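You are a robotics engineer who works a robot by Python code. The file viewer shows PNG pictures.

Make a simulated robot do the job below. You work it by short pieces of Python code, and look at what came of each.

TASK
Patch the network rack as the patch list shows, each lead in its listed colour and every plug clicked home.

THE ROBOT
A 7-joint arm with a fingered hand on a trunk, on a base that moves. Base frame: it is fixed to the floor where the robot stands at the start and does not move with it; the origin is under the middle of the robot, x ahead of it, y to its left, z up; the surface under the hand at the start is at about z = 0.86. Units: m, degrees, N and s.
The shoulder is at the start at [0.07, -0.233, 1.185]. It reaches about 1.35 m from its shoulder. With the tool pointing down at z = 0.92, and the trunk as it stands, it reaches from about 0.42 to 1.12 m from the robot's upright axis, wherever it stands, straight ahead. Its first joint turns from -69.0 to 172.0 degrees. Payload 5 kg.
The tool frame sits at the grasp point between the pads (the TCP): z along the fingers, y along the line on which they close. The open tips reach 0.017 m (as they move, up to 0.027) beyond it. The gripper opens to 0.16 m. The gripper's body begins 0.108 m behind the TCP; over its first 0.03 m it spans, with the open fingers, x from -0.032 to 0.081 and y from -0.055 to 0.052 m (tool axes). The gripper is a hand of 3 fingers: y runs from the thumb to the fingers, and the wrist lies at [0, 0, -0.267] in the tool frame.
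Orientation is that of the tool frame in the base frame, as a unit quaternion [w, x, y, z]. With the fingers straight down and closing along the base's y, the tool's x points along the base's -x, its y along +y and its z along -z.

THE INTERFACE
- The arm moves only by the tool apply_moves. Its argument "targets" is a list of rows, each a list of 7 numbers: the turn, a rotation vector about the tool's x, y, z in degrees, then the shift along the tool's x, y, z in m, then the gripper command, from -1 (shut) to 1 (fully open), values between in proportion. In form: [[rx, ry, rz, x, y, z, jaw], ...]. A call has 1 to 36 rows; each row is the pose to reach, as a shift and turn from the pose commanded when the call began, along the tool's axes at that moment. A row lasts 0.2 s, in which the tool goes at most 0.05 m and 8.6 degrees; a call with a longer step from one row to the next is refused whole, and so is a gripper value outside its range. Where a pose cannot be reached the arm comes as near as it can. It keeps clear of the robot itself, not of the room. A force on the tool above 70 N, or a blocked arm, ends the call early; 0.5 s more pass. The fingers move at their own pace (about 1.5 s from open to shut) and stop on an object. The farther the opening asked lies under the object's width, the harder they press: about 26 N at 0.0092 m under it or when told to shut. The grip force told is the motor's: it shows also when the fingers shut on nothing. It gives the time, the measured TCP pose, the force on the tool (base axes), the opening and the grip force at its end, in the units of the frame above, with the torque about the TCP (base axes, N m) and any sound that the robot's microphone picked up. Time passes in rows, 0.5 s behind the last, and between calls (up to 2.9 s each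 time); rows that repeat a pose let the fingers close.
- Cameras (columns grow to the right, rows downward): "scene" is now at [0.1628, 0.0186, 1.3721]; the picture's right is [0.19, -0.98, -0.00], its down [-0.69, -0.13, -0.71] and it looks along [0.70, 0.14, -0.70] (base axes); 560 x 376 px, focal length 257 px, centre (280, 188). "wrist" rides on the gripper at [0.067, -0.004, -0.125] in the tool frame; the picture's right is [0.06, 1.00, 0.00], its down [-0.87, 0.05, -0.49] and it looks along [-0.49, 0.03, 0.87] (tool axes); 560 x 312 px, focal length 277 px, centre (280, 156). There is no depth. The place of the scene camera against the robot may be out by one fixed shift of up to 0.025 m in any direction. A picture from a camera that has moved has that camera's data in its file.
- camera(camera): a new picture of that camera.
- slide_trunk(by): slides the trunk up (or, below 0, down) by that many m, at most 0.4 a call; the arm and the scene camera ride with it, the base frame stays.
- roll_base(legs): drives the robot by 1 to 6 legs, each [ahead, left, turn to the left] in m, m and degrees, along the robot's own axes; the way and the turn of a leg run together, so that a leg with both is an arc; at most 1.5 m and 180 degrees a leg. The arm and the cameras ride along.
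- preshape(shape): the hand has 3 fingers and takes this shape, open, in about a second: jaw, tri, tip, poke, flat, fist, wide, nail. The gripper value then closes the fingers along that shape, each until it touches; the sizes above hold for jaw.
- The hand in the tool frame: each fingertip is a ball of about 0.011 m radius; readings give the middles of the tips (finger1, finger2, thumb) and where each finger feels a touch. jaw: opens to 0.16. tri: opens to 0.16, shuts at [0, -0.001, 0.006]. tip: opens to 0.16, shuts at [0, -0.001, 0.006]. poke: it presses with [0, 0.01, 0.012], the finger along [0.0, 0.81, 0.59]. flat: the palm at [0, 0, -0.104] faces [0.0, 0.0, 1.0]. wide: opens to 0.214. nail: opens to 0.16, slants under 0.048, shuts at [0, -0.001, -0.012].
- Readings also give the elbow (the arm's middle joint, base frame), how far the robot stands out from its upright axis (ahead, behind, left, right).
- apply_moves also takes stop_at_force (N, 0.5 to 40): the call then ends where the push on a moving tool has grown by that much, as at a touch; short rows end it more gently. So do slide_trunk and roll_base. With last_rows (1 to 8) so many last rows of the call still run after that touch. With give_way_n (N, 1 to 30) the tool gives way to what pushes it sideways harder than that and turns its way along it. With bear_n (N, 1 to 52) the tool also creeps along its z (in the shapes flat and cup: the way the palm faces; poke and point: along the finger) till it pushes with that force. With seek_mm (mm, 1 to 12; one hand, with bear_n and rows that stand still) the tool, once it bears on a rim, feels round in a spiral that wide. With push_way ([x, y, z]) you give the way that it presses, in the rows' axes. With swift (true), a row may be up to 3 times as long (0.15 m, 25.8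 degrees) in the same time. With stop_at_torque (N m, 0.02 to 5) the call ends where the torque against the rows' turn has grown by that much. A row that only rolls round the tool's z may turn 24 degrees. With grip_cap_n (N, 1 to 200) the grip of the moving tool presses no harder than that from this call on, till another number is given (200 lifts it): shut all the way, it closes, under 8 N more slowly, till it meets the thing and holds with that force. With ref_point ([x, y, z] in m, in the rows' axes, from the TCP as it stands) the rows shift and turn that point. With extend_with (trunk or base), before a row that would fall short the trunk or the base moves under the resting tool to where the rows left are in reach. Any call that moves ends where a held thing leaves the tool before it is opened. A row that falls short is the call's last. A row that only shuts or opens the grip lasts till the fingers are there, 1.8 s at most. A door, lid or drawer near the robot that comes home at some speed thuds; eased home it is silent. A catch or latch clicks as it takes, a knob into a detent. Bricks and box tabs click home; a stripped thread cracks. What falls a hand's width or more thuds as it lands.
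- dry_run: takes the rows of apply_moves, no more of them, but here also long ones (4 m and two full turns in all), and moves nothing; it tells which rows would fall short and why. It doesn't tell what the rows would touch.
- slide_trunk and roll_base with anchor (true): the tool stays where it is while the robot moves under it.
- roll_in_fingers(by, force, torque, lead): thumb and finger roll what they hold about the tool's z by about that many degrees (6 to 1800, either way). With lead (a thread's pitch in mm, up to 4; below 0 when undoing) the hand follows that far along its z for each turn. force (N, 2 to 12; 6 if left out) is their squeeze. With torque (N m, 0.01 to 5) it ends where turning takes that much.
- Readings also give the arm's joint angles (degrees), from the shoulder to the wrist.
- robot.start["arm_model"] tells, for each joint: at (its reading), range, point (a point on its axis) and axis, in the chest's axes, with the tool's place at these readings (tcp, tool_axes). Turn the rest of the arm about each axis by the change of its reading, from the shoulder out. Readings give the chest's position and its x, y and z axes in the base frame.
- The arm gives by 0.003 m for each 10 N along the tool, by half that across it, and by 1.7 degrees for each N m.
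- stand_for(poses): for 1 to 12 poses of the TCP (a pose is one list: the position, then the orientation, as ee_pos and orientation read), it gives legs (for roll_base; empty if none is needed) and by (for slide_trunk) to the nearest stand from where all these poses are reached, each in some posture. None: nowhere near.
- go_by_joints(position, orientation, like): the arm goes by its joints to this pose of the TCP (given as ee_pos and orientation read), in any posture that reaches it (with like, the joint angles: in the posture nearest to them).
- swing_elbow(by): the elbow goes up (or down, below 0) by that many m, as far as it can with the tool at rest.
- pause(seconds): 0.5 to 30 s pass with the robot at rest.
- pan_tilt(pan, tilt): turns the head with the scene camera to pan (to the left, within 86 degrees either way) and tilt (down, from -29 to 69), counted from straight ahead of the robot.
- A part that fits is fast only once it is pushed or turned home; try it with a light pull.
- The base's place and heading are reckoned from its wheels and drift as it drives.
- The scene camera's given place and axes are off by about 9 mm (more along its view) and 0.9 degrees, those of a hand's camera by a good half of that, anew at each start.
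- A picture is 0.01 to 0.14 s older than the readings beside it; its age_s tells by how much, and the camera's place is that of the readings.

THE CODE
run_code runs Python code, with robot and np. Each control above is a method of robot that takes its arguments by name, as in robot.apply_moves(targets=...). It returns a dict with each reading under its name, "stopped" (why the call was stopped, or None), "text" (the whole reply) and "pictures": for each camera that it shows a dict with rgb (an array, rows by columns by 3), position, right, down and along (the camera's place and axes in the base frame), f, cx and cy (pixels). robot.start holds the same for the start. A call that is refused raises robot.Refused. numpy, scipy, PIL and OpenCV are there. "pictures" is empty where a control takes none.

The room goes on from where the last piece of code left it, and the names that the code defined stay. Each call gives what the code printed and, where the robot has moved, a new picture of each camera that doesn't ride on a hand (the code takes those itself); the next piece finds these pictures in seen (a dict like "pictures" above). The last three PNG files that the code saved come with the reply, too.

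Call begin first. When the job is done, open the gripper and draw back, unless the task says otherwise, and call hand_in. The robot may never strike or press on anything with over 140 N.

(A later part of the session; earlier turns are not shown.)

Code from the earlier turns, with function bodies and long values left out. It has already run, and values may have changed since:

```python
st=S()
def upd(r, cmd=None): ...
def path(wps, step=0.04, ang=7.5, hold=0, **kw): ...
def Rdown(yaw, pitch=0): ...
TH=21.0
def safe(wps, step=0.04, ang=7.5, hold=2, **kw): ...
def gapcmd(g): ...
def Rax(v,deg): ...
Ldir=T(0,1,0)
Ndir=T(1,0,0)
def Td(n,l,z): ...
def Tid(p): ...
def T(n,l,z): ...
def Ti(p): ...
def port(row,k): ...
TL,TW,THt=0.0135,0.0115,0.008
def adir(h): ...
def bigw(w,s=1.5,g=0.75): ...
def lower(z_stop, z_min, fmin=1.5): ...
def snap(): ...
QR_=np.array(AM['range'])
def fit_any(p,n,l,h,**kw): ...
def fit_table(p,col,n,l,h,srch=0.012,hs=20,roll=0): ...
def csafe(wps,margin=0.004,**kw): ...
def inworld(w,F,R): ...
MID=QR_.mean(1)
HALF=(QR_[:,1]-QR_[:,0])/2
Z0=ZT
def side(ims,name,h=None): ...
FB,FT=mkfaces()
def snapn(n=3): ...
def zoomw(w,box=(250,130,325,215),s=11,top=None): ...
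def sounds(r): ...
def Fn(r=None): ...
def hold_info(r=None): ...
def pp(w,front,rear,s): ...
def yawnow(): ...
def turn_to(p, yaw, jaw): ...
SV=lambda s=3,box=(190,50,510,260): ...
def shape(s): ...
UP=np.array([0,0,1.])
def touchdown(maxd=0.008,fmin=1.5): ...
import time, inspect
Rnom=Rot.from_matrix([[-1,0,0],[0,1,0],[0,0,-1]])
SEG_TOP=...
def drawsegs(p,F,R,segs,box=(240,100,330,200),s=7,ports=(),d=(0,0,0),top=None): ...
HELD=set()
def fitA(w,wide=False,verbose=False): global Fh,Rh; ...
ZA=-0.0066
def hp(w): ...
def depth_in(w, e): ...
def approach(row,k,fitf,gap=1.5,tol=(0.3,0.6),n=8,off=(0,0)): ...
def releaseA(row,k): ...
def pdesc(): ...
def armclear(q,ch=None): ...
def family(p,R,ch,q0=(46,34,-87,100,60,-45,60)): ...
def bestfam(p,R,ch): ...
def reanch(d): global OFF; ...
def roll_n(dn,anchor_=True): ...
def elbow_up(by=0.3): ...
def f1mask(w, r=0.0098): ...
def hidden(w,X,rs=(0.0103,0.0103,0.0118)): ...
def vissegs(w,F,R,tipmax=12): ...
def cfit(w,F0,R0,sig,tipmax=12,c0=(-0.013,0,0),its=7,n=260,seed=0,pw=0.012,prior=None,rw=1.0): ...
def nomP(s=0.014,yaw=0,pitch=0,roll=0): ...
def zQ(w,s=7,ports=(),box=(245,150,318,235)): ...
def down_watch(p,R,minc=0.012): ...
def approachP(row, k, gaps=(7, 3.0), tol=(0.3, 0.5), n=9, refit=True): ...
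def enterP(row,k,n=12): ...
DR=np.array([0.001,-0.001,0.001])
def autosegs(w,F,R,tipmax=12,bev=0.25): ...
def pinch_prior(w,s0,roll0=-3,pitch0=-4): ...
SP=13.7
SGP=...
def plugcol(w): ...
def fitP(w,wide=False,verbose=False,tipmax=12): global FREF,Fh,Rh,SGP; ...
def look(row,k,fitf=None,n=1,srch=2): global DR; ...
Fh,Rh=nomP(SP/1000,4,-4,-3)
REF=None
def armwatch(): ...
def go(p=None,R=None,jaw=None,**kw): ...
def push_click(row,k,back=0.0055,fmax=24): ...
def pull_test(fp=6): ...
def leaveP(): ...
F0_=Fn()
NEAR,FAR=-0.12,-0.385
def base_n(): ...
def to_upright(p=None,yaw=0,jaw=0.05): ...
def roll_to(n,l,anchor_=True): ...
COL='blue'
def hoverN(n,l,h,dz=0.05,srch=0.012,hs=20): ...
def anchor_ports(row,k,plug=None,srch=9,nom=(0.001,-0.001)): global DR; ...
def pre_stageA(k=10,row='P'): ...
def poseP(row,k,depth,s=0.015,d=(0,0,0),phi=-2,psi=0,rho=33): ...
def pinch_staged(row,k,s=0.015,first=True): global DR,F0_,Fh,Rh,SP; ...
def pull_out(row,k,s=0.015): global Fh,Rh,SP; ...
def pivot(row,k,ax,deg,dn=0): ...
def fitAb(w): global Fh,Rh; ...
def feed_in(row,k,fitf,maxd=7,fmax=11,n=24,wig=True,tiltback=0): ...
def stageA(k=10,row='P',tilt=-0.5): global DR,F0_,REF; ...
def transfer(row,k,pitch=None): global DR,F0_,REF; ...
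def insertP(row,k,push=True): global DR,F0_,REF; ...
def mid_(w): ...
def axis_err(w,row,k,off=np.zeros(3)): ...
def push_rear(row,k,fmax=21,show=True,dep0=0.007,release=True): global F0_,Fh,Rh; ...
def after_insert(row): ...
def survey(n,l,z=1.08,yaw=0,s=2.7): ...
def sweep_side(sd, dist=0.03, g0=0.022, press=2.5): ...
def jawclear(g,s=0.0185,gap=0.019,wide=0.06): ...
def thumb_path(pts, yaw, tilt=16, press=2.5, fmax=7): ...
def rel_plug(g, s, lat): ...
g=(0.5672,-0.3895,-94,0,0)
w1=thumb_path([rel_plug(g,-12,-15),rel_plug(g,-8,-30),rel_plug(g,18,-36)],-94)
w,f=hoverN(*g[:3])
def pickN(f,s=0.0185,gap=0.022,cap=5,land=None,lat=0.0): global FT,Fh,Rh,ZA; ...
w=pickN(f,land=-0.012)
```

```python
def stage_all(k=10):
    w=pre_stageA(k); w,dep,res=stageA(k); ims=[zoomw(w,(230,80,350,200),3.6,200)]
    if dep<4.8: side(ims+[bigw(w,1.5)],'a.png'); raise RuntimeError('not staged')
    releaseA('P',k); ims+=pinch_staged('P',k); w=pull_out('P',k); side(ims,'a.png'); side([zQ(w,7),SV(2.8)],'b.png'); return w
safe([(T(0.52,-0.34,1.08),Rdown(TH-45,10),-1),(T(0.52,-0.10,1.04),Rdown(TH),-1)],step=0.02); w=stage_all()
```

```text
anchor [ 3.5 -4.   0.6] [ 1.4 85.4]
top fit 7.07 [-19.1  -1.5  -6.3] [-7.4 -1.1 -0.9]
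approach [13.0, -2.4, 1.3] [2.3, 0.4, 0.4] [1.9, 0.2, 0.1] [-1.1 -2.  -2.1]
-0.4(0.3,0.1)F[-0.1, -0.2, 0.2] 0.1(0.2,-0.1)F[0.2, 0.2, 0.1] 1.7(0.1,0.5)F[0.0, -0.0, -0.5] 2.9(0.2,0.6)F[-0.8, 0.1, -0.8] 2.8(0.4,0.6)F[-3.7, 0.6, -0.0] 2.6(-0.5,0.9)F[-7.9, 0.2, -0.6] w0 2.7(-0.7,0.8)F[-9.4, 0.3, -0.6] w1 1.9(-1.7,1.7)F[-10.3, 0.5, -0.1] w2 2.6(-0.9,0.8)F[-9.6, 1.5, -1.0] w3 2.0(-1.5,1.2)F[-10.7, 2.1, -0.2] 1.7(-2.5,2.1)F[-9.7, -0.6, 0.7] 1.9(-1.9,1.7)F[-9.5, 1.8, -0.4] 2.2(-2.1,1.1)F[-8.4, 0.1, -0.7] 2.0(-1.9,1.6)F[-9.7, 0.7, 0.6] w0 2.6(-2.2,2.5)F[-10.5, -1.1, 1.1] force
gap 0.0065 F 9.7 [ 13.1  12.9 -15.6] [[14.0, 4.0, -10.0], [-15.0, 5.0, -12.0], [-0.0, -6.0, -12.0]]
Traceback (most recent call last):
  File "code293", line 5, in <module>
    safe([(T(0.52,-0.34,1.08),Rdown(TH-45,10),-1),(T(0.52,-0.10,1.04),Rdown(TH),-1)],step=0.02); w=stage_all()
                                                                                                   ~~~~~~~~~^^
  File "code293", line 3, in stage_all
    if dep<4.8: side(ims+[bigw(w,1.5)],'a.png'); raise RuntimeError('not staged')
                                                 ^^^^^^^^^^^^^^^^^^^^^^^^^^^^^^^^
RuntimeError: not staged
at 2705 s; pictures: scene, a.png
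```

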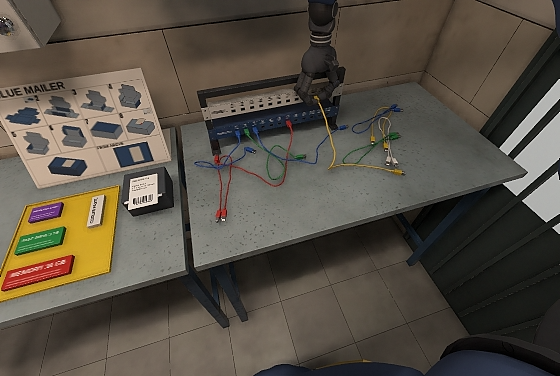

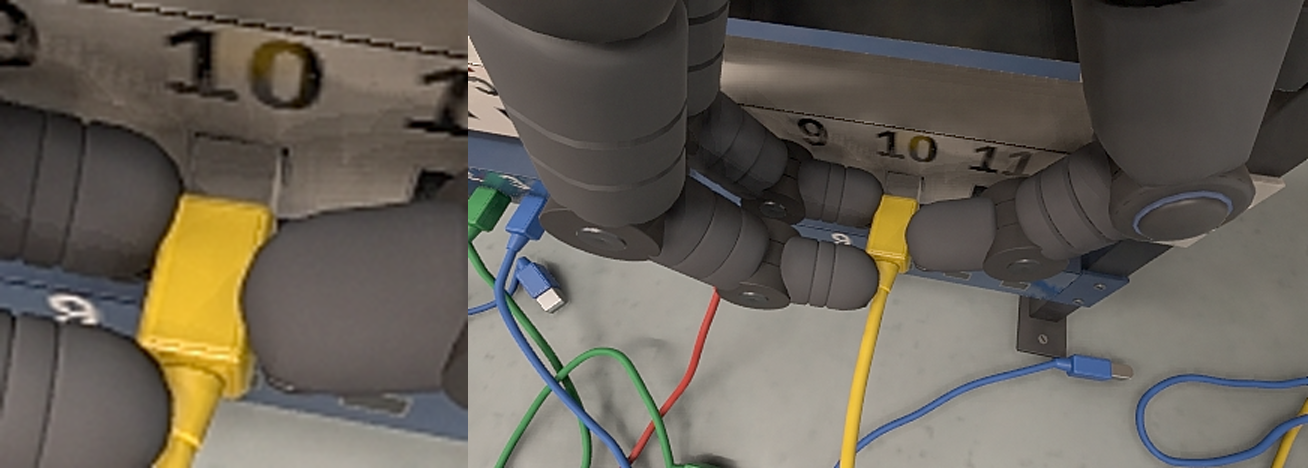

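```python
def dither(rad=0.9,roll=2.5,yaw=1.5,turns=1):
    X=st.p+st.R.apply(Fh+Rh.apply([0.012,0,0])); p0,R0=st.p.copy(),st.R; wp=[]
    for t in np.linspace(0,2*np.pi*turns,8*turns+1)[1:-1]:
        Q=Rax(Ndir,roll*np.sin(t))*Rax(UP,yaw*np.sin(2*t)); wp.append((X+Q.apply(p0-X)+Td(0,rad*np.cos(t),rad*1.2*np.sin(t))/1000,Q*R0,st.jaw))
    return path(wp+[(p0,R0,st.jaw)],hold=2)
def feedA(row,k,maxd=7,n=22):
    log=[]; res='n'; f=Fn()-F0_; dep=-2; stuck=0; e=np.zeros(3); tb=False; cap=10
    for i in range(n):
        if f[0]>-3.5: sd=np.clip(np.where(abs(f[1:])>0.7,f[1:],0)*0.3,-0.8,0.8)+(np.clip([e[1]*0.5,0],-0.4,0.4) if dep<0.5 and i else 0)
        else: sd=np.clip(np.where(abs(f[1:])>1.5,f[1:],0)*0.15,-0.5,0.5)
        dn=1.3
        if f[0]<-5 and dep<4.3:
            stuck+=1; dither(roll=2.5 if stuck%2 else -3.5); log.append('d'); dn=0.9 if f[0]>-13.5 else 0
            if f[0]<-7.5 and cap<15: cap=15; go(jaw=-1,hold=1,grip_cap_n=cap)
        if dep>4.8 and not tb: pivot(row,k,Ldir,-2); tb=True
        r=go(st.p+Td(dn,*sd)/1000,hold=2); f=Fn()-F0_; w,e,ang=look(row,k,fitAb if f[0]<-5 else None)
        dep=depth_in(w,e) if f[0]<-1.5 else -e[0]
        log.append('%.1f(%.1f,%.1f)F%s%s'%(dep,e[1],e[2],np.round(f,1).tolist(),sounds(r) or ''))
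        if dep>maxd: res='deep'; break
        if f[0]<-5 and dep<0.4: res='rim'; break
        if f[0]<-(16 if dep<4.3 or cap>10 else 12) or stuck>6: res='force'; break
    print(' '.join(log),res); return w,dep,res
def stageA(k=10,row='P',tilt=0.0):
    global DR,F0_,REF
    REF=None; X=port(row,k)
    for t in range(2):
        yaw,_,roll=(Rnom.inv()*Rh).as_euler('ZYX',degrees=True); Rt=Rax(Ldir,-tilt)*Rax(Ndir,-roll*0.5)*Rdown(TH-yaw); F0_=Fn()
        go(X+Td(*DR)-Ndir*0.012-Rt.apply(Fh+Rh.apply([TL,0,0])),Rt,step=0.01,hold=3,stop_at_force=5); look(row,k,None,srch=4)
        approach(row,k,fitA); F0_=Fn(); w,dep,res=feedA(row,k)
        if dep>4.8 or t: break
        go(st.p-Ndir*0.013,hold=2); go(jaw=-1,hold=2,grip_cap_n=10); fitA(snapn(2),True,True)
    hold_info(); return w,dep,res
go(st.p-Ndir*0.016,hold=3); w=snapn(2); fitA(w,True,True); a=drawsegs(w,Fh,Rh,SEG_TOP,box=(230,80,350,200),s=5,top=230); w,dep,res=stageA(); side([a,zoomw(w,(230,80,350,200),5,200)],'a.png')
```

```text
top fit 8.65 [-15.3  -1.2  -6.8] [-8.1  0.7 -0.2]
approach [13.2, -0.6, 2.3] [1.3, 0.4, 0.9] [0.8, 0.2, -0.4] [-1.8  1.9 -0.6]
0.7(-0.6,-0.7)F[0.1, -0.1, -0.2] 1.2(-0.5,-1.4)F[-1.2, -0.1, -0.8] 2.6(-0.3,-1.0)F[-3.9, -0.2, -0.6] 3.7(0.3,-0.3)F[-3.5, -0.4, -2.3] 3.1(0.4,-0.1)F[-5.6, 0.8, -2.0] d 3.0(0.3,0.1)F[-6.9, -0.9, -0.5] d 3.5(-0.1,0.0)F[-10.1, -0.1, -1.0] d 3.5(0.2,-0.0)F[-11.6, -2.4, 0.8] d 6.1(0.2,0.1)F[-0.8, 0.1, -0.2] 6.5(0.4,-0.2)F[-4.7, 0.3, -1.9] 6.7(0.4,0.0)F[-8.6, -1.0, -0.2] 6.8(0.4,0.2)F[-12.0, -0.7, 0.8] 7.2(0.7,-0.0)F[-16.1, 0.3, 1.3] deep
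gap 0.0059 F 15.1 [ 12.3  13.  -15.2] [[12.0, 5.0, -11.0], [-19.0, 7.0, -12.0], [-2.0, -7.0, -13.0]]
at 2729 s; pictures: scene, a.png
```

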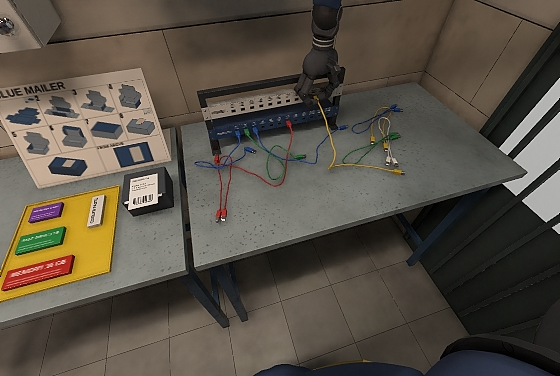

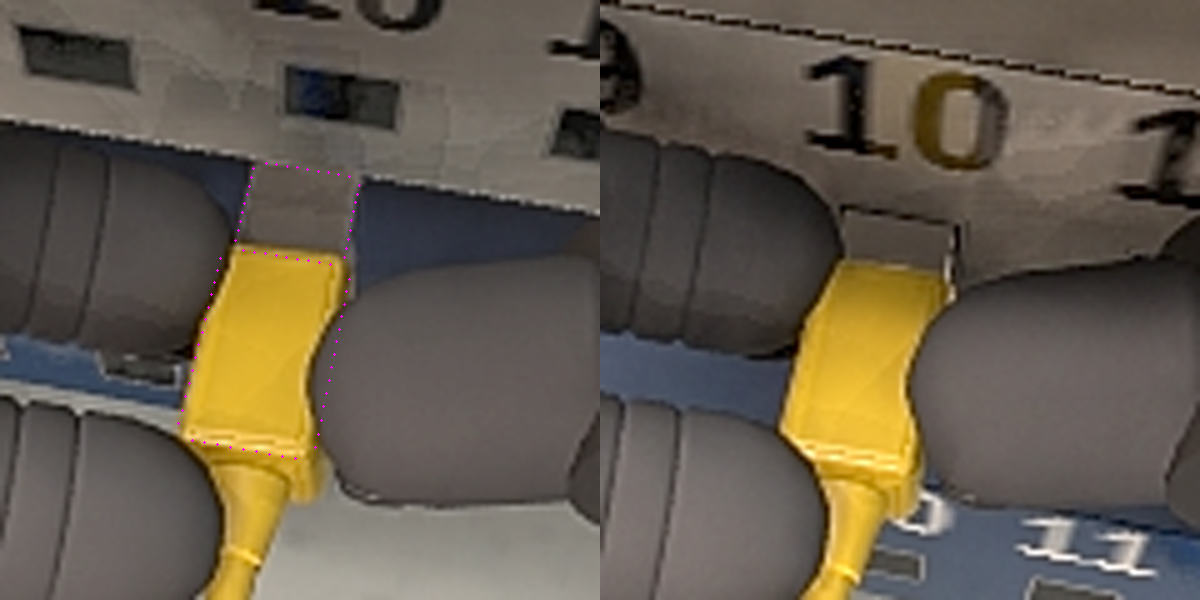

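```python
w0=releaseA('P',10); ims=[zoomw(w0,(230,120,350,240),3.6,200)]; ims+=pinch_staged('P',10); w=pull_out('P',10); side(ims+[zQ(w,5.2)],'b.png'); w=transfer('S',4)
```

```text
rack [ 1.1 -1.6  1.9] [ 1.3 45.3] plug 11.5 [0.3 0.1 0.1 1.4 6.3 0.4]
rack [ 1.4 -1.8  2.4] [ 1.2 40.3] plug 11.9 [-0.1  0.1  0.1  3.4  5.3 -1.4]
corr [ 2.8 -2.2 -1.3] depth 5.7
rack [ 1.4 -2.   1.3] [ 1.2 35.7] plug 12.5 [ 0.1  0.2  0.1  3.7  5.3 -1.4]
corr [ 0.  -0.1 -0. ] depth 5.8
gap 0.0022 F 19.0 [ 11.8   0.3 -12.1] [[11.0, 6.0, 6.0], None, [4.0, -5.0, 3.0]]
[np.float64(1.3), np.float64(-0.7), np.float64(-0.7), np.float64(-0.4), np.float64(-0.1)] gap 0.0011 F 9.7 [ 12.2   2.6 -13.3] [[11.0, 6.0, 7.0], None, [5.0, -6.0, 5.0]]
pinch fit 0.62 [15.4 -0.5  0.8] [ 6.8 -3.  -3.9]
elbow [ 0.28 -0.42  1.3 ] [88.7, 56.7, -145.9, 119.8, 82.6, -43.0, 84.5] arm clear 0.049
base [-0.376  0.265  0.   ] -0.67 None [ 0.687 -0.118  1.026] elbow [ 0.11 -0.35  1.33]
elbow [ 0.13 -0.32  1.35] [94.8, 41.0, -145.4, 88.4, 50.1, -47.7, 127.6] arm clear 0.095
gap 0.0011 F 9.8 [ 10.7   2.9 -14.2] [[11.0, 5.0, 7.0], None, [5.0, -5.0, 6.0]]
anchor [-1.   0.3  2.6] [ 1.3 53.7]
pinch fit 0.67 [15.2  0.3  0.7] [ 8.3 -0.9 -4. ]
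elbow [ 0.22 -0.16  1.4 ] [99.1, 20.8, -147.0, 89.0, 20.1, -71.8, 158.2] arm clear 0.110
arm clear 0.044 [85.5, 24.6, -134.5, 82.7, 35.2, -67.7, 134.1]
gap 0.0001 F 10.2 [ 13.5   2.9 -11.9] [[11.0, 6.0, 7.0], None, [4.0, -5.0, 7.0]]
at 2793 s; pictures: scene, b.png, a.png
```

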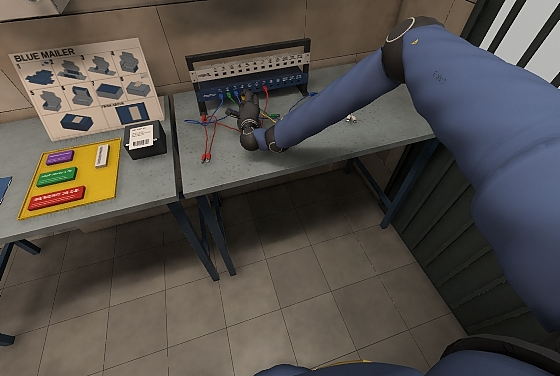

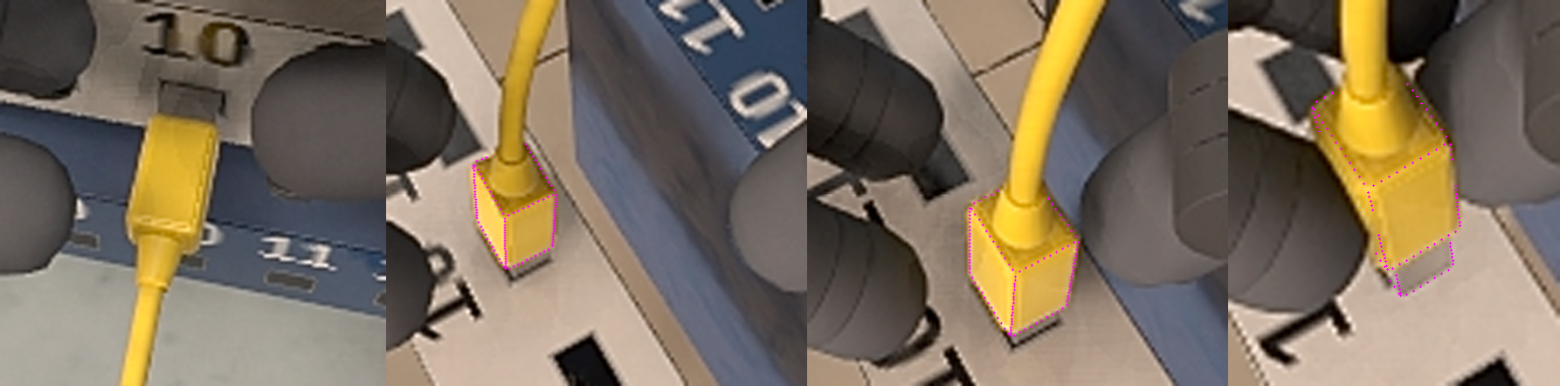

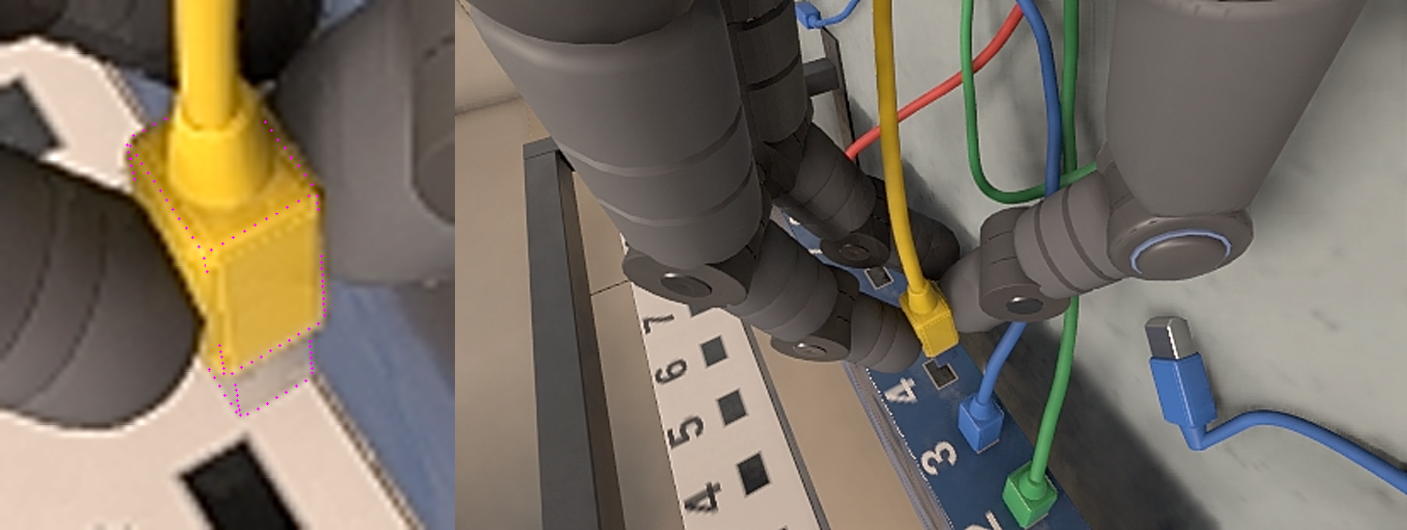

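```python
def fitP(w,wide=False,verbose=False,tipmax=12):
    global Fh,Rh,SGP,FREF,MID
    pr=pinch_prior(w,SP); rw=0.0 if COL=='white' else 0.25
    if wide:
        o=[cfit(w,*s0,(1,1.5,1.2,5,5,4),tipmax,its=5,n=180,pw=0.003,prior=pr,seed=i,rw=rw) for i,s0 in enumerate([(Fh,Rh),nomP(SP/1000,3,-4,-3)])]
        o=[cfit(w,*x[:2],(0.7,1,0.7,3,3,3),tipmax,its=3,n=140,pw=0.003,prior=pr,rw=rw) for x in o]; Fh,Rh,sc,v=max(o,key=lambda x:x[2]); FREF=(Fh,Rh); MID=mid_(w)
    else:
        Fh,Rh=FREF[0]+(mid_(w)-MID)*[0,0.8,0],FREF[1]; Fh,Rh,sc,v=cfit(w,Fh,Rh,(0.5,0.8,0.7,2.5,2.5,2),tipmax,its=4,n=120,pw=0.005,prior=pr,rw=rw)
    SGP=vissegs(w,Fh,Rh,tipmax)
    if verbose: print('pinch fit %.2f'%sc,*pdesc())
    return sc
def feedP(row,k,maxd=8.3,fmax=12.5,n=16):
    log=[]; res='n'; w,e,ang=look(row,k); f=Fn()-F0_; off=(Fh-Rh.apply([SP/1000,0,0])-MIDF)*[1,1,0]; dep=-e[0]; stuck=0; ax=np.zeros(3)
    for i in range(n):
        sd=np.clip(np.where(abs(f[1:])>0.7,f[1:],0)*0.3,-0.8,0.8) if dep<4.2 and f[0]>-4 else np.clip(np.where(abs(ax[1:])>0.5,ax[1:],0)*0.5+np.where(abs(f[1:])>2,f[1:],0)*0.2,-1,1)
        if f[0]<-5.5 and dep<4.3: stuck+=1; dither(0.8,2,0); log.append('d')
        r=go(st.p+Td(1.3,*sd)/1000,hold=2); f=Fn()-F0_; w,e,ang=look(row,k); ax=axis_err(w,row,k,off); dep=depth_in(w,e) if f[0]<-1.5 else -e[0]
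        log.append('%.1f(%.1f,%.1f)F%s%s'%(dep,ax[1],ax[2],np.round(f,1).tolist(),sounds(r) or ''))
        if dep>maxd: res='deep'; break
        if f[0]<-5 and dep<0.8: res='rim'; break
        if f[0]<-fmax or stuck>5: res='force'; break
    print(' '.join(log),res); return w,dep,res
def insertP(row,k,push=True):
    global DR,REF,F0_,MIDF
    REF=None; F0_=Fn(); ims=[]; w=snapn(2); fitP(w,False,True); look(row,k,None,srch=4)
    for t in range(2):
        approachP(row,k,gaps=(9,),tol=(1,1),n=3,refit=False); w=snapn(2); fitP(w,False,True); MIDF=mid_(w)
        w,e=approachP(row,k,gaps=(3,),refit=False); F0_=Fn(); ims.append(zQ(snapn(2),5,[(row,k)])); w,e,f=enterP(row,k)
        w,dep,res=feedP(row,k); ims.append(zQ(snapn(2),5,[(row,k)]))
        if dep>5.5 or res!='rim': break
        go(st.p-Ndir*0.012,hold=3)
    hold_info(); side(ims[-4:],'a.png')
    if dep<5.5 or not push: return False
    ok,w=push_rear(row,k); side(ims[-2:]+[zoomw(w,(235,150,345,260),4,170)],'a.png'); return ok
MID=np.array([0.008,-0.0133+0.53*0.0255,0.0055]); ok=insertP('S',4)
```

```text
pinch fit 0.70 [15.6  0.2  1.2] [ 7.8 -5.4 -4. ]
approach 37.9(6.3,4.1) 12.6(0.2,0.4) 10.2(0.2,0.5) [-0.2 -8.5 -0.1]
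pinch fit 0.71 [15.6  0.1  1.6] [ 7.8 -4.2 -3.8]
approach 8.4(-0.2,-0.6) 4.9(0.9,0.4) 4.7(1.6,0.2) 3.0(0.9,0.3) 3.2(0.7,0.4) 2.9(0.3,0.3) [-0.3 -7.3  0. ]
enter -0.7(-0.4,0.6)F[-0.1, 0.1, -0.1] 0.3(-0.9,0.2)F[0.6, 0.3, -0.4] 1.1(-0.4,0.6)F[0.6, -0.2, 0.2] 2.3(0.2,0.3)F[0.1, 0.4, -0.2] 3.6(0.5,-0.2)F[-0.1, 0.5, -0.0] 5.6(-0.2,-0.6)F[-0.9, 0.5, 1.8]
6.0(2.5,-3.5)F[-1.5, 0.7, 1.5] 4.1(1.5,-3.7)F[-4.9, -0.7, 1.8] 5.4(0.9,-3.3)F[-6.5, -1.4, 3.9] 6.3(0.4,-2.8)F[-8.3, -1.8, 4.6] 7.4(0.0,-1.9)F[-5.8, -1.4, 6.1] 8.1(-0.2,-2.0)F[-9.7, -2.3, 4.7] 8.5(0.2,-1.9)F[-10.4, -1.4, 5.2] deep
gap 0.0001 F 22.0 [ 13.4   0.5 -10.5] [[11.0, 8.0, 7.0], None, [2.0, -3.0, 4.0]]
rack [ 1.5 -0.9  1.7] [0.3 2. ] plug 11.0 [-0.2 -0.3  0.5  4.6  4.7  3. ]
gap 0.0 F 4.8 [13.4  5.  -9.6] [[12.0, 6.0, 11.0], None, [2.0, -2.0, 7.0]]
35.8(0.3,-1.2)[-2, 0, 0] 34.8(0.6,-0.4)[-5, 0, 0] 34.0(0.1,-0.8)[-9, -1, 0] 33.0(-0.1,0.1)[-11, 0, 0] 32.6(-0.3,0.1)[-12, 0, 0] 30.6(-0.2,0.4)[-12, 0, -1] 28.7(-0.4,0.2)[-11, 0, 0]['heard: snap'] 29.0(-0.6,-0.0)[-13, 1, 0] 29.3(-1.1,-0.0)[-16, 2, 1] 29.1(-1.0,0.0)[-20, 3, 1] snapped True
gap 0.0 F 4.9 [13.8  5.  -8.9] [[11.0, 7.0, 9.0], None, [4.0, -3.0, 9.0]]
at 2831 s; pictures: scene, b.png, a.png
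```

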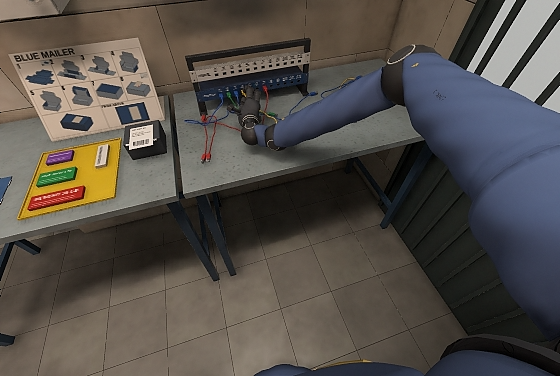

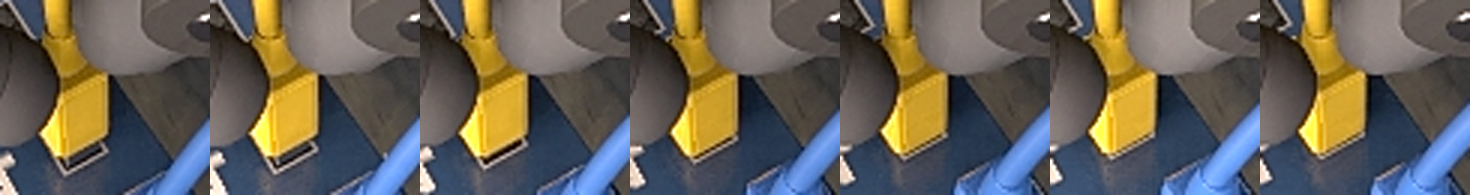

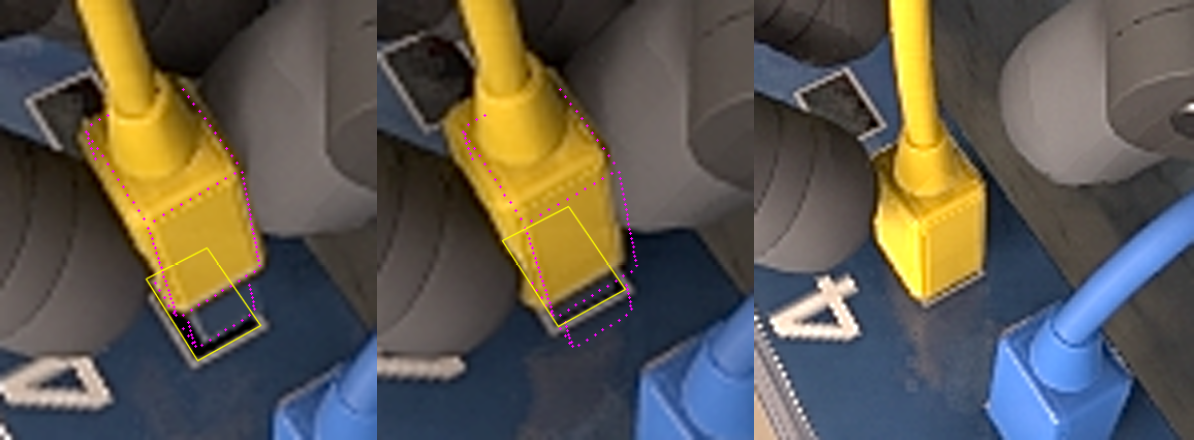

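```python
after_insert('S'); w=survey(0.70,-0.42,1.04,-45); side([SV(4,(180,90,440,230))],'b.png'); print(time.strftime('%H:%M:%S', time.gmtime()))
```

```text
Traceback (most recent call last):
  File "code117", line 2, in jplan2
    wp=jplan(p,R,seed,0,n,jaw); out=[]
  File "code116", line 2, in jplan
    q,e,pts=ik2(p,R,np.array(seed,float))
            ~~~^^^^^^^^^^^^^^^^^^^^^^^^^^
  File "code69", line 15, in ik2
    s=least_squares(res,q0,bounds=(QR_[:,0],QR_[:,1]),x_scale=20,max_nfev=60)
  File "code69", line 14, in res
    return np.r_[(pp-p)*100,(RR-Mt).ravel()*20,((q-MID)/HALF)**4*0.25,(q-q0)*wq]
                                                 ~^~~~
ValueError: operands could not be broadcast together with shapes (7,) (3,)
at 2837 s; pictures: scene
```

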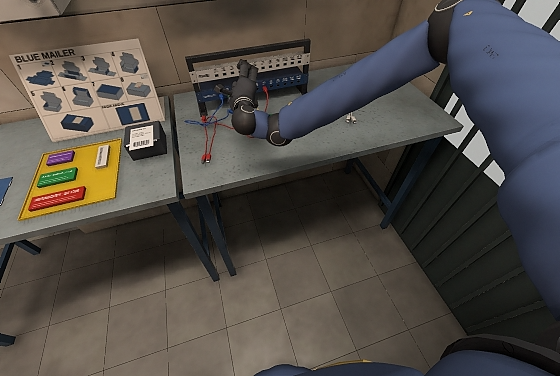

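```python
MID=QR_.mean(1); print(MID,HALF)
def fitP(w,wide=False,verbose=False,tipmax=12):
    global Fh,Rh,SGP,FREF,MIDR
    pr=pinch_prior(w,SP); rw=0.0 if COL=='white' else 0.25
    if wide:
        o=[cfit(w,*s0,(1,1.5,1.2,5,5,4),tipmax,its=5,n=180,pw=0.003,prior=pr,seed=i,rw=rw) for i,s0 in enumerate([(Fh,Rh),nomP(SP/1000,6,-3,-4)])]
        o=[cfit(w,*x[:2],(0.7,1,0.7,3,3,3),tipmax,its=3,n=140,pw=0.003,prior=pr,rw=rw) for x in o]; Fh,Rh,sc,v=max(o,key=lambda x:x[2]); FREF=(Fh,Rh); MIDR=mid_(w)
    else:
        Fh,Rh=FREF[0]+(mid_(w)-MIDR)*[0,0.8,0],FREF[1]; Fh,Rh,sc,v=cfit(w,Fh,Rh,(0.5,0.8,0.7,2.5,2.5,2),tipmax,its=4,n=120,pw=0.005,prior=pr,rw=rw)
    SGP=vissegs(w,Fh,Rh,tipmax)
    if verbose: print('pinch fit %.2f'%sc,*pdesc())
    return sc
def after_insert(row,leave_=True):
    if leave_: leaveP()
    HELD.clear(); to_upright(T(0.52,Ti(st.p)[1],1.14))
    if abs(base_n()-NEAR)>0.03: roll_to(NEAR,0.267)
    shape('nail'); go(jaw=gapcmd(0.09),hold=1)
after_insert('S',False); w=survey(0.70,-0.42,1.04,-45); side([SV(4,(180,90,440,230))],'b.png')
```

```text
[52. 62.  0. 73.  0.  0.  0.] [118.  85. 147.  71.  84. 115. 172.]
base [-0.127  0.265  0.   ] -0.77 None [0.516 0.105 1.14 ] elbow [ 0.32 -0.26  1.64]
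elbow [ 0.27 -0.4   1.5 ]
at 2859 s; pictures: scene, a.png, b.png
```

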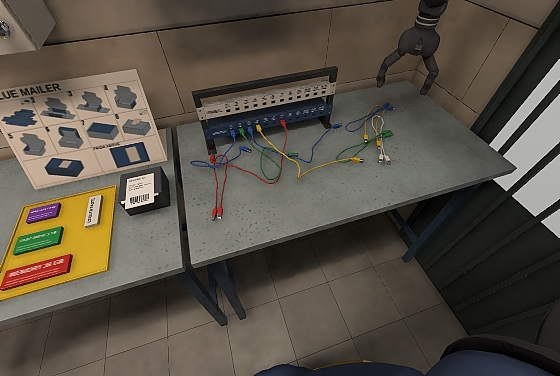

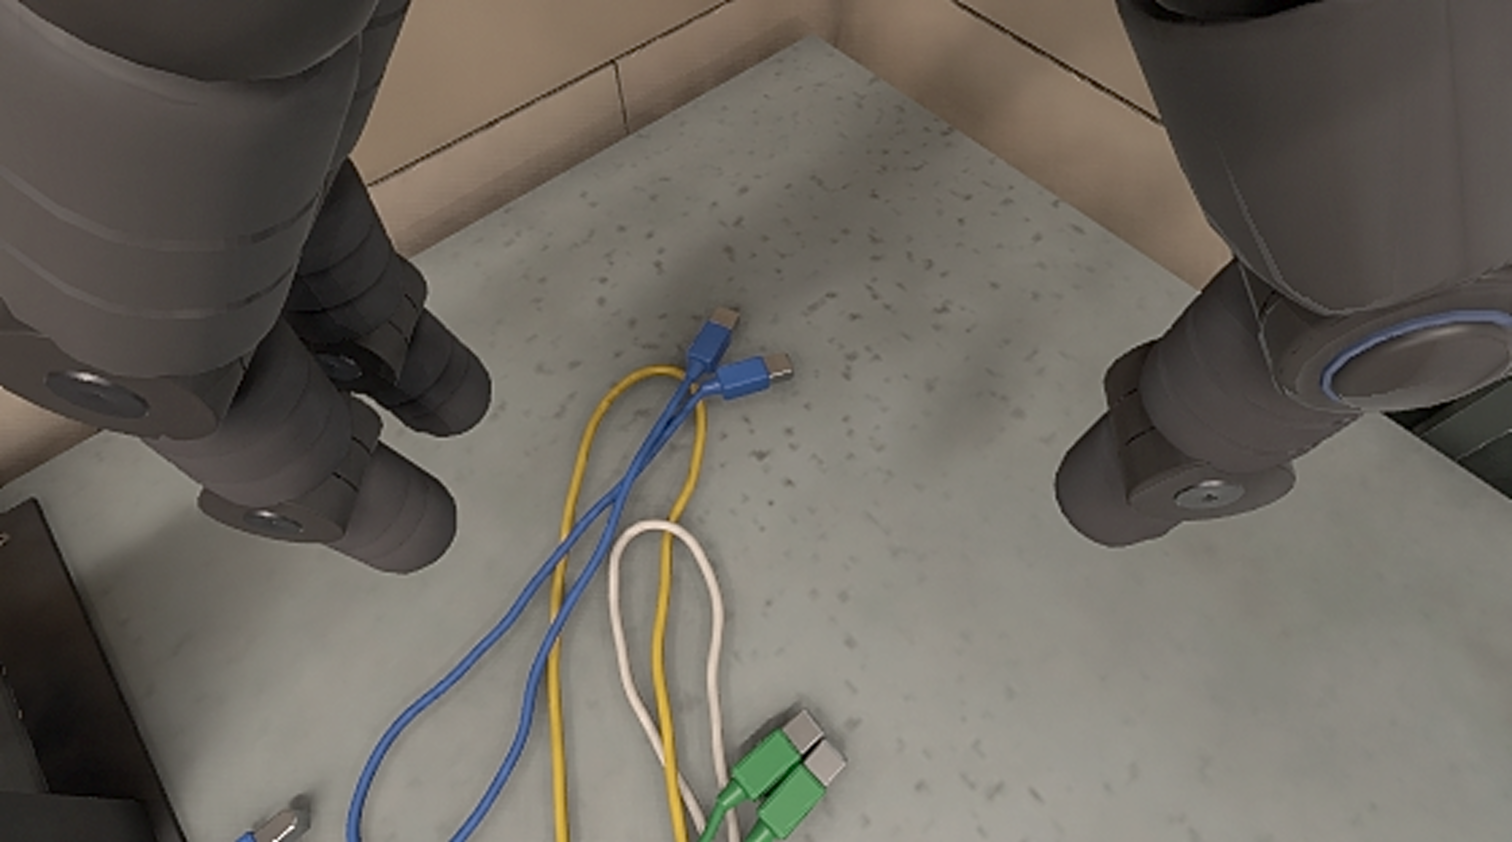

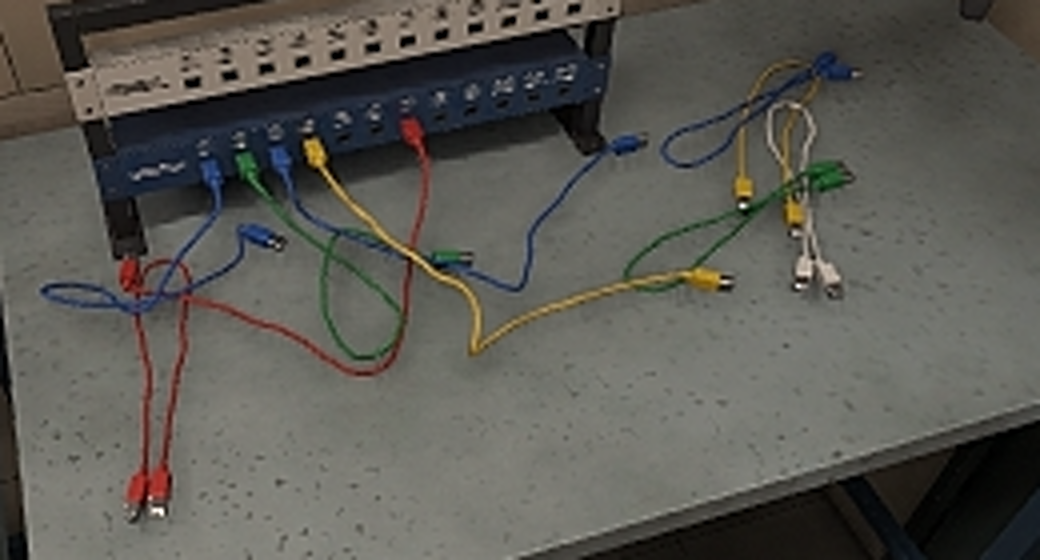

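```python
COL='blue'; g=pp(w,(721,326),(699,361),2.7); print(g); csafe(turn_to(T(0.79,-0.48,1.0),g[2],gapcmd(0.04))); roll_to(-0.03,0.21); w,f=hoverN(*g,srch=0.015); print(f); side([bigw(w,1.6)],'b.png')
if f[4]==0: w=pickN(f,land=-0.008)
```

```text
(np.float64(0.8317), np.float64(-0.5135), np.float64(-67.5))
base [-0.028  0.21   0.   ] -0.97 None [ 0.783 -0.483  0.997] elbow [ 0.36 -0.47  1.47]
flat (0.8316, -0.5103, -65.5, 1007.0, 0) side (0.8312, -0.5094, -64.8, 889.9, 90)
(0.8316, -0.5103, -65.5, 1007.0, 0)
corr [-3.5 -0.5  0. ] (0.8312, -0.511, -65.6, 1455.7, 0)
down z 0.8586 [ 0.1 -1.1  2.8] gap 0.0215 F 0.1 [ 20.9  20.8 -23.7] [[14.0, 18.0, -1.0], [-16.0, 20.0, -2.0], [1.0, -24.0, -1.0]]
corr [-2.1  6.   0. ] (0.8294, -0.5033, -63.8, 1552.0, 0)
z 0.8591 gap 0.0222 F 0.1 [ 21.   20.6 -23.7] [[13.0, 19.0, -2.0], [-18.0, 19.0, -2.0], [0.0, -23.0, -3.0]]
gap 0.0105 F 5.2 [ 14.4  15.9 -17.6] [[12.0, 9.0, -9.0], [-14.0, 8.0, -10.0], [0.0, -11.0, -11.0]]
gap 0.0103 F 4.8 [ 14.4  15.9 -17.6] [[10.0, 7.0, -11.0], [-13.0, 7.0, -13.0], [-0.0, -8.0, -13.0]]
top fit 5.43 [-15.5   0.2  -6.7] [-2.8  1.3  0.4]
at 2885 s; pictures: scene, b.png, a.png
```

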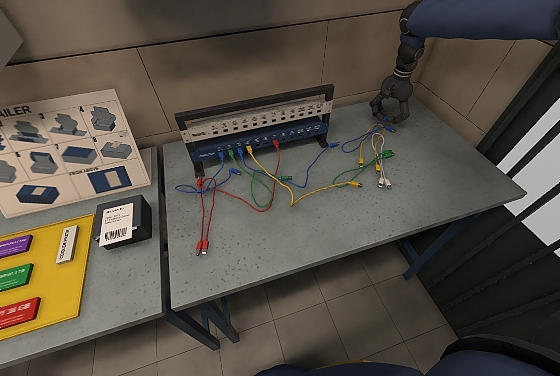

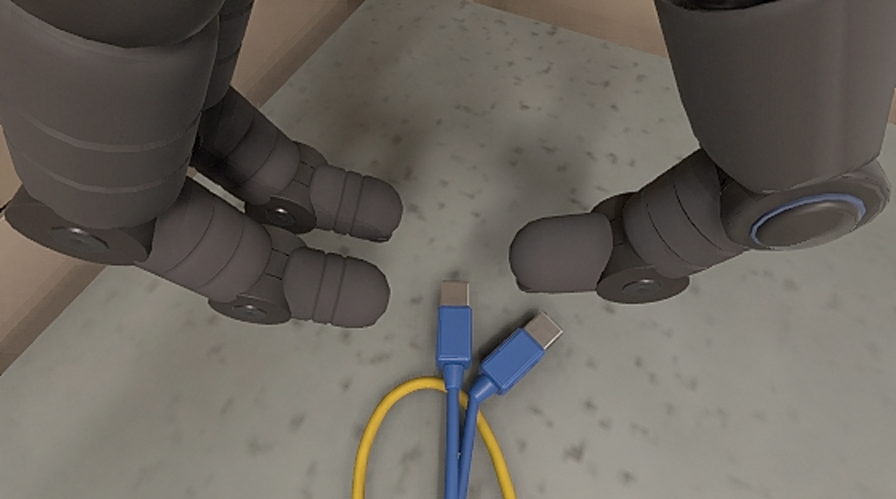

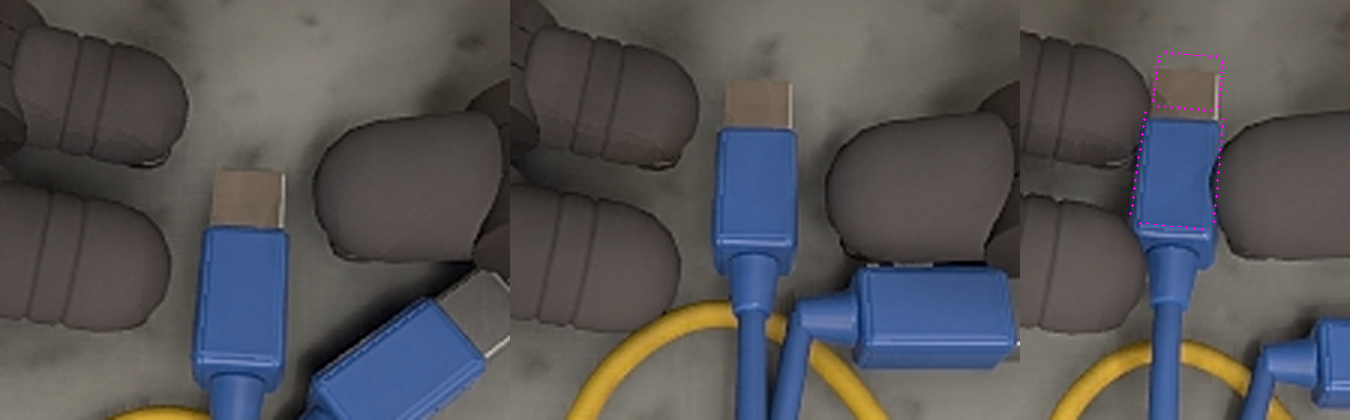

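```python
def regrip(n,l,yaw=None,s=0.0185):
    R=st.R if yaw is None else Rdown(TH+yawnow()+((yaw-yawnow()+180)%360-180)); yaw=yawnow() if yaw is None else yaw
    safe([(T(n,l,Z0+0.025),R,-1)],step=0.02); w=snap(); st.p=st.p+[0,0,w['tcp'][2]-st.p[2]]; lower(Z0+0.006,Z0-0.005,2); w=snap(); F,Rp=inworld(w,Fh,Rh); h=np.degrees(np.arctan2(*Tid(Rp.apply([1,0,0]))[[1,0]]))
    go(jaw=gapcmd(0.022),hold=5); go(st.p+[0,0,0.02],hold=3); w=snap(); f=fit_any(w,*Ti(F)[:2],h,srch=0.012,hs=20); return pickN(f,s)
Fh=np.array([-0.013,0,ZA]); X=Ti(st.pm+adir(-80)*0.04); w=regrip(X[0],X[1])
```

```text
flat (0.8333, -0.5385, -66.4, 1257.8, 0) side (0.8329, -0.5371, -65.7, 1123.7, 90)
corr [-0.3 -1.7  0. ] (0.8321, -0.5378, -66.4, 1139.4, 0)
down z 0.8582 [-0.5 -0.4  2.7] gap 0.0226 F 0.2 [ 21.2  20.8 -23.1] [[16.0, 20.0, -1.0], [-14.0, 20.0, -2.0], [-0.0, -23.0, -2.0]]
gap 0.0091 F 5.1 [ 12.9  14.5 -16.6] [[14.0, 5.0, -8.0], [-14.0, 9.0, -9.0], [-1.0, -9.0, -11.0]]
gap 0.0088 F 4.5 [ 12.9  14.5 -16.6] [[14.0, 4.0, -9.0], [-14.0, 6.0, -12.0], [-1.0, -7.0, -13.0]]
top fit 7.11 [-17.7  -0.6  -6.6] [-4.6  0.3 -0.1]
at 2910 s; pictures: scene, a.png
```

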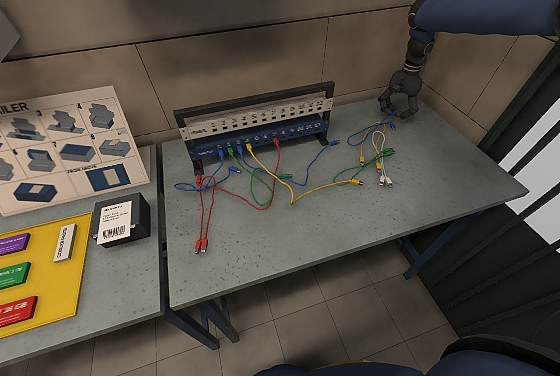

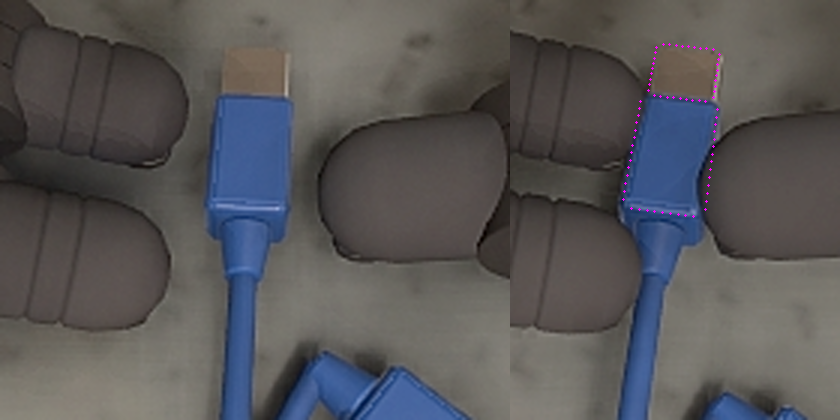

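```python
go(jaw=-1,hold=2,grip_cap_n=10); safe([(T(0.82,-0.53,0.95),st.R,-1),(T(0.76,-0.48,1.10),Rdown(TH-55,15),-1)],step=0.02); roll_to(NEAR,0.267); a=SV(2.4)
safe([(T(0.66,-0.40,1.20),Rdown(TH-30,30),-1),(T(0.55,-0.20,1.20),Rdown(TH,30),-1),(T(0.56,-0.02,1.12),Rdown(TH+20,20),-1)],step=0.02); hold_info(); side([a,SV(2.4)],'a.png')
```

```text
base [-0.118  0.269  0.   ] -0.67 None [ 0.761 -0.477  1.099] elbow [ 0.27 -0.4   1.48]
gap 0.0076 F 10.3 [ 11.3  13.8 -15.6] [[13.0, 4.0, -5.0], [-14.0, 6.0, -13.0], [-3.0, -7.0, -10.0]]
at 2936 s; pictures: scene, a.png
```

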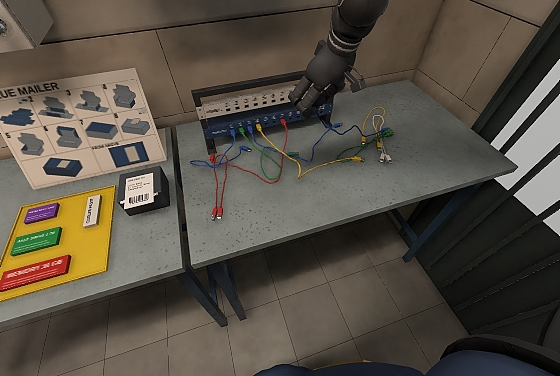

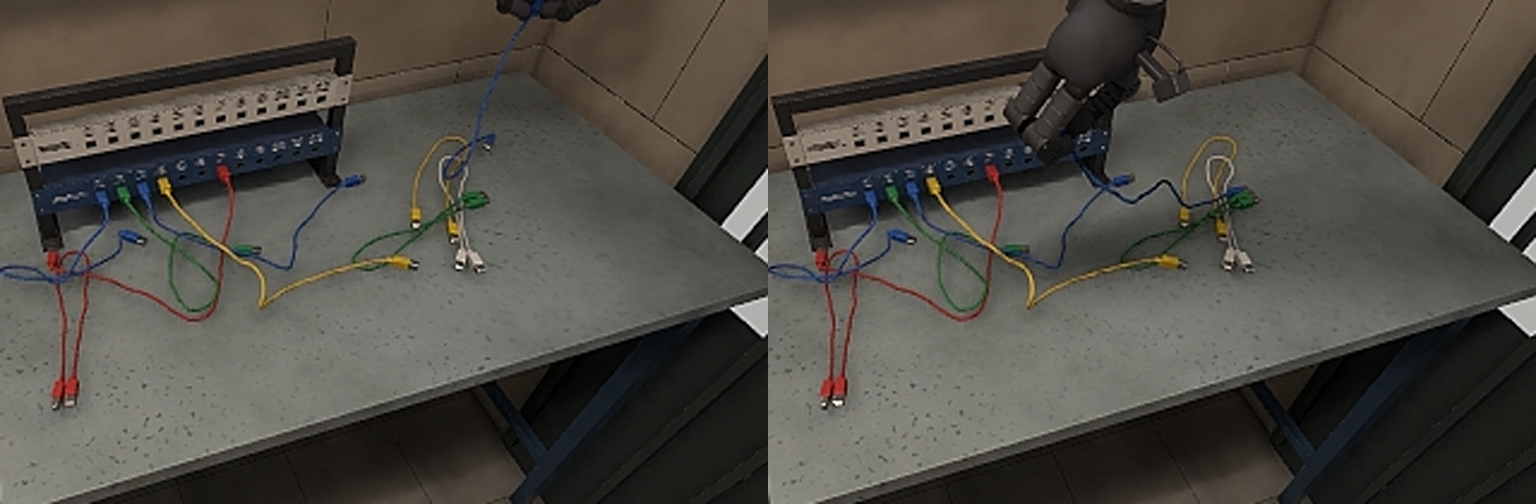

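```python
safe([(T(0.60,-0.06,1.04),Rdown(TH+10),-1)],step=0.02); w=stage_all(); w=transfer('S',5)
```

```text
anchor [ 2.7 -2.2  0.6] [ 1.3 78.6]
top fit 7.32 [-18.9  -1.   -6.7] [-5.7  0.5 -0.6]
approach [13.3, 1.1, 1.2] [3.2, -0.5, -2.6] [2.7, -1.0, -1.0] [0.9, -0.8, 0.3] [1.7, -0.4, -0.1] [1.8, -0.4, -0.2] [1.9, -0.4, -0.2] [1.3, 0.3, 0.3] [ 0.7  3.1 -0.6]
-0.1(0.1,0.1)F[-0.4, 0.4, 0.3] 0.3(-0.0,0.1)F[-0.5, 0.1, 0.2] 1.8(0.0,0.2)F[-1.0, 0.6, -0.2] 2.9(-0.1,0.3)F[-2.2, 1.6, 0.1] 3.5(-0.1,0.3)F[-5.0, 0.8, -0.8] d 4.0(-0.4,0.4)F[-6.0, -0.0, -0.0] d 3.1(-0.2,0.8)F[-5.6, 1.9, 0.6] d 3.8(-0.3,0.3)F[-5.1, 0.8, -0.2] d 5.3(-1.5,0.1)F[-1.3, 1.0, -0.2] 5.6(-1.2,-0.7)F[-5.8, 0.1, 1.0] 6.0(-1.1,-0.5)F[-8.0, 0.4, 2.0] 7.0(-1.3,-0.9)F[-9.7, -0.5, 1.4] 7.2(-1.3,-0.7)F[-10.7, -0.7, 2.9] deep
gap 0.0083 F 10.2 [ 11.3  13.6 -15.6] [[12.0, 5.0, -8.0], [-18.0, 8.0, -12.0], [-0.0, -8.0, -12.0]]
rack [ 2.6 -0.9  2.1] [ 1.2 45.5] plug 10.6 [ 0.2  0.1 -0.  -0.5  5.  -0. ]
rack [ 3.2 -1.1  2.1] [ 1.3 32.7] plug 9.7 [-0.9  0.2  0.3 -0.8  5.7 -0.7]
corr [ 0.3 -0.6  0.2] depth 4.8
gap 0.0026 F 9.9 [ 10.7   3.4 -14.1] [[10.0, 5.0, 7.0], None, [5.0, -5.0, 5.0]]
[np.float64(3.1), np.float64(-0.2), np.float64(0.2), np.float64(0.5), np.float64(0.3)] gap 0.0003 F 9.7 [ 10.9   0.2 -13.6] [[11.0, 4.0, 7.0], None, [4.0, -7.0, 5.0]]
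pinch fit 0.75 [15.9 -0.5  0.4] [ 3.7 -2.6 -4.4]
elbow [ 0.27 -0.42  1.29] [84.6, 55.3, -141.5, 116.7, 80.7, -42.5, 85.3] arm clear 0.044
base [-0.377  0.269  0.   ] -0.87 None [ 0.696 -0.096  1.021] elbow [ 0.12 -0.33  1.33]
elbow [ 0.14 -0.31  1.36] [93.2, 39.3, -144.7, 86.4, 49.8, -47.5, 128.4] arm clear 0.091
gap 0.0003 F 9.5 [ 10.4   1.  -15.3] [[11.0, 3.0, 7.0], None, [5.0, -7.0, 5.0]]
anchor [-3.2 -1.9  1.9] [ 1.4 58.3]
pinch fit 0.70 [15.7  1.6  0.1] [10.1 -0.8 -3. ]
elbow [ 0.21 -0.2   1.39] [95.2, 26.6, -145.4, 87.9, 36.2, -64.3, 142.0] arm clear 0.114
arm clear 0.027 [77.4, 28.8, -125.7, 80.6, 44.6, -63.3, 118.5]
gap 0.0004 F 10.1 [ 11.    2.6 -14.4] [[10.0, 5.0, 7.0], None, [3.0, -5.0, 5.0]]
at 3038 s; pictures: scene, b.png, a.png
```

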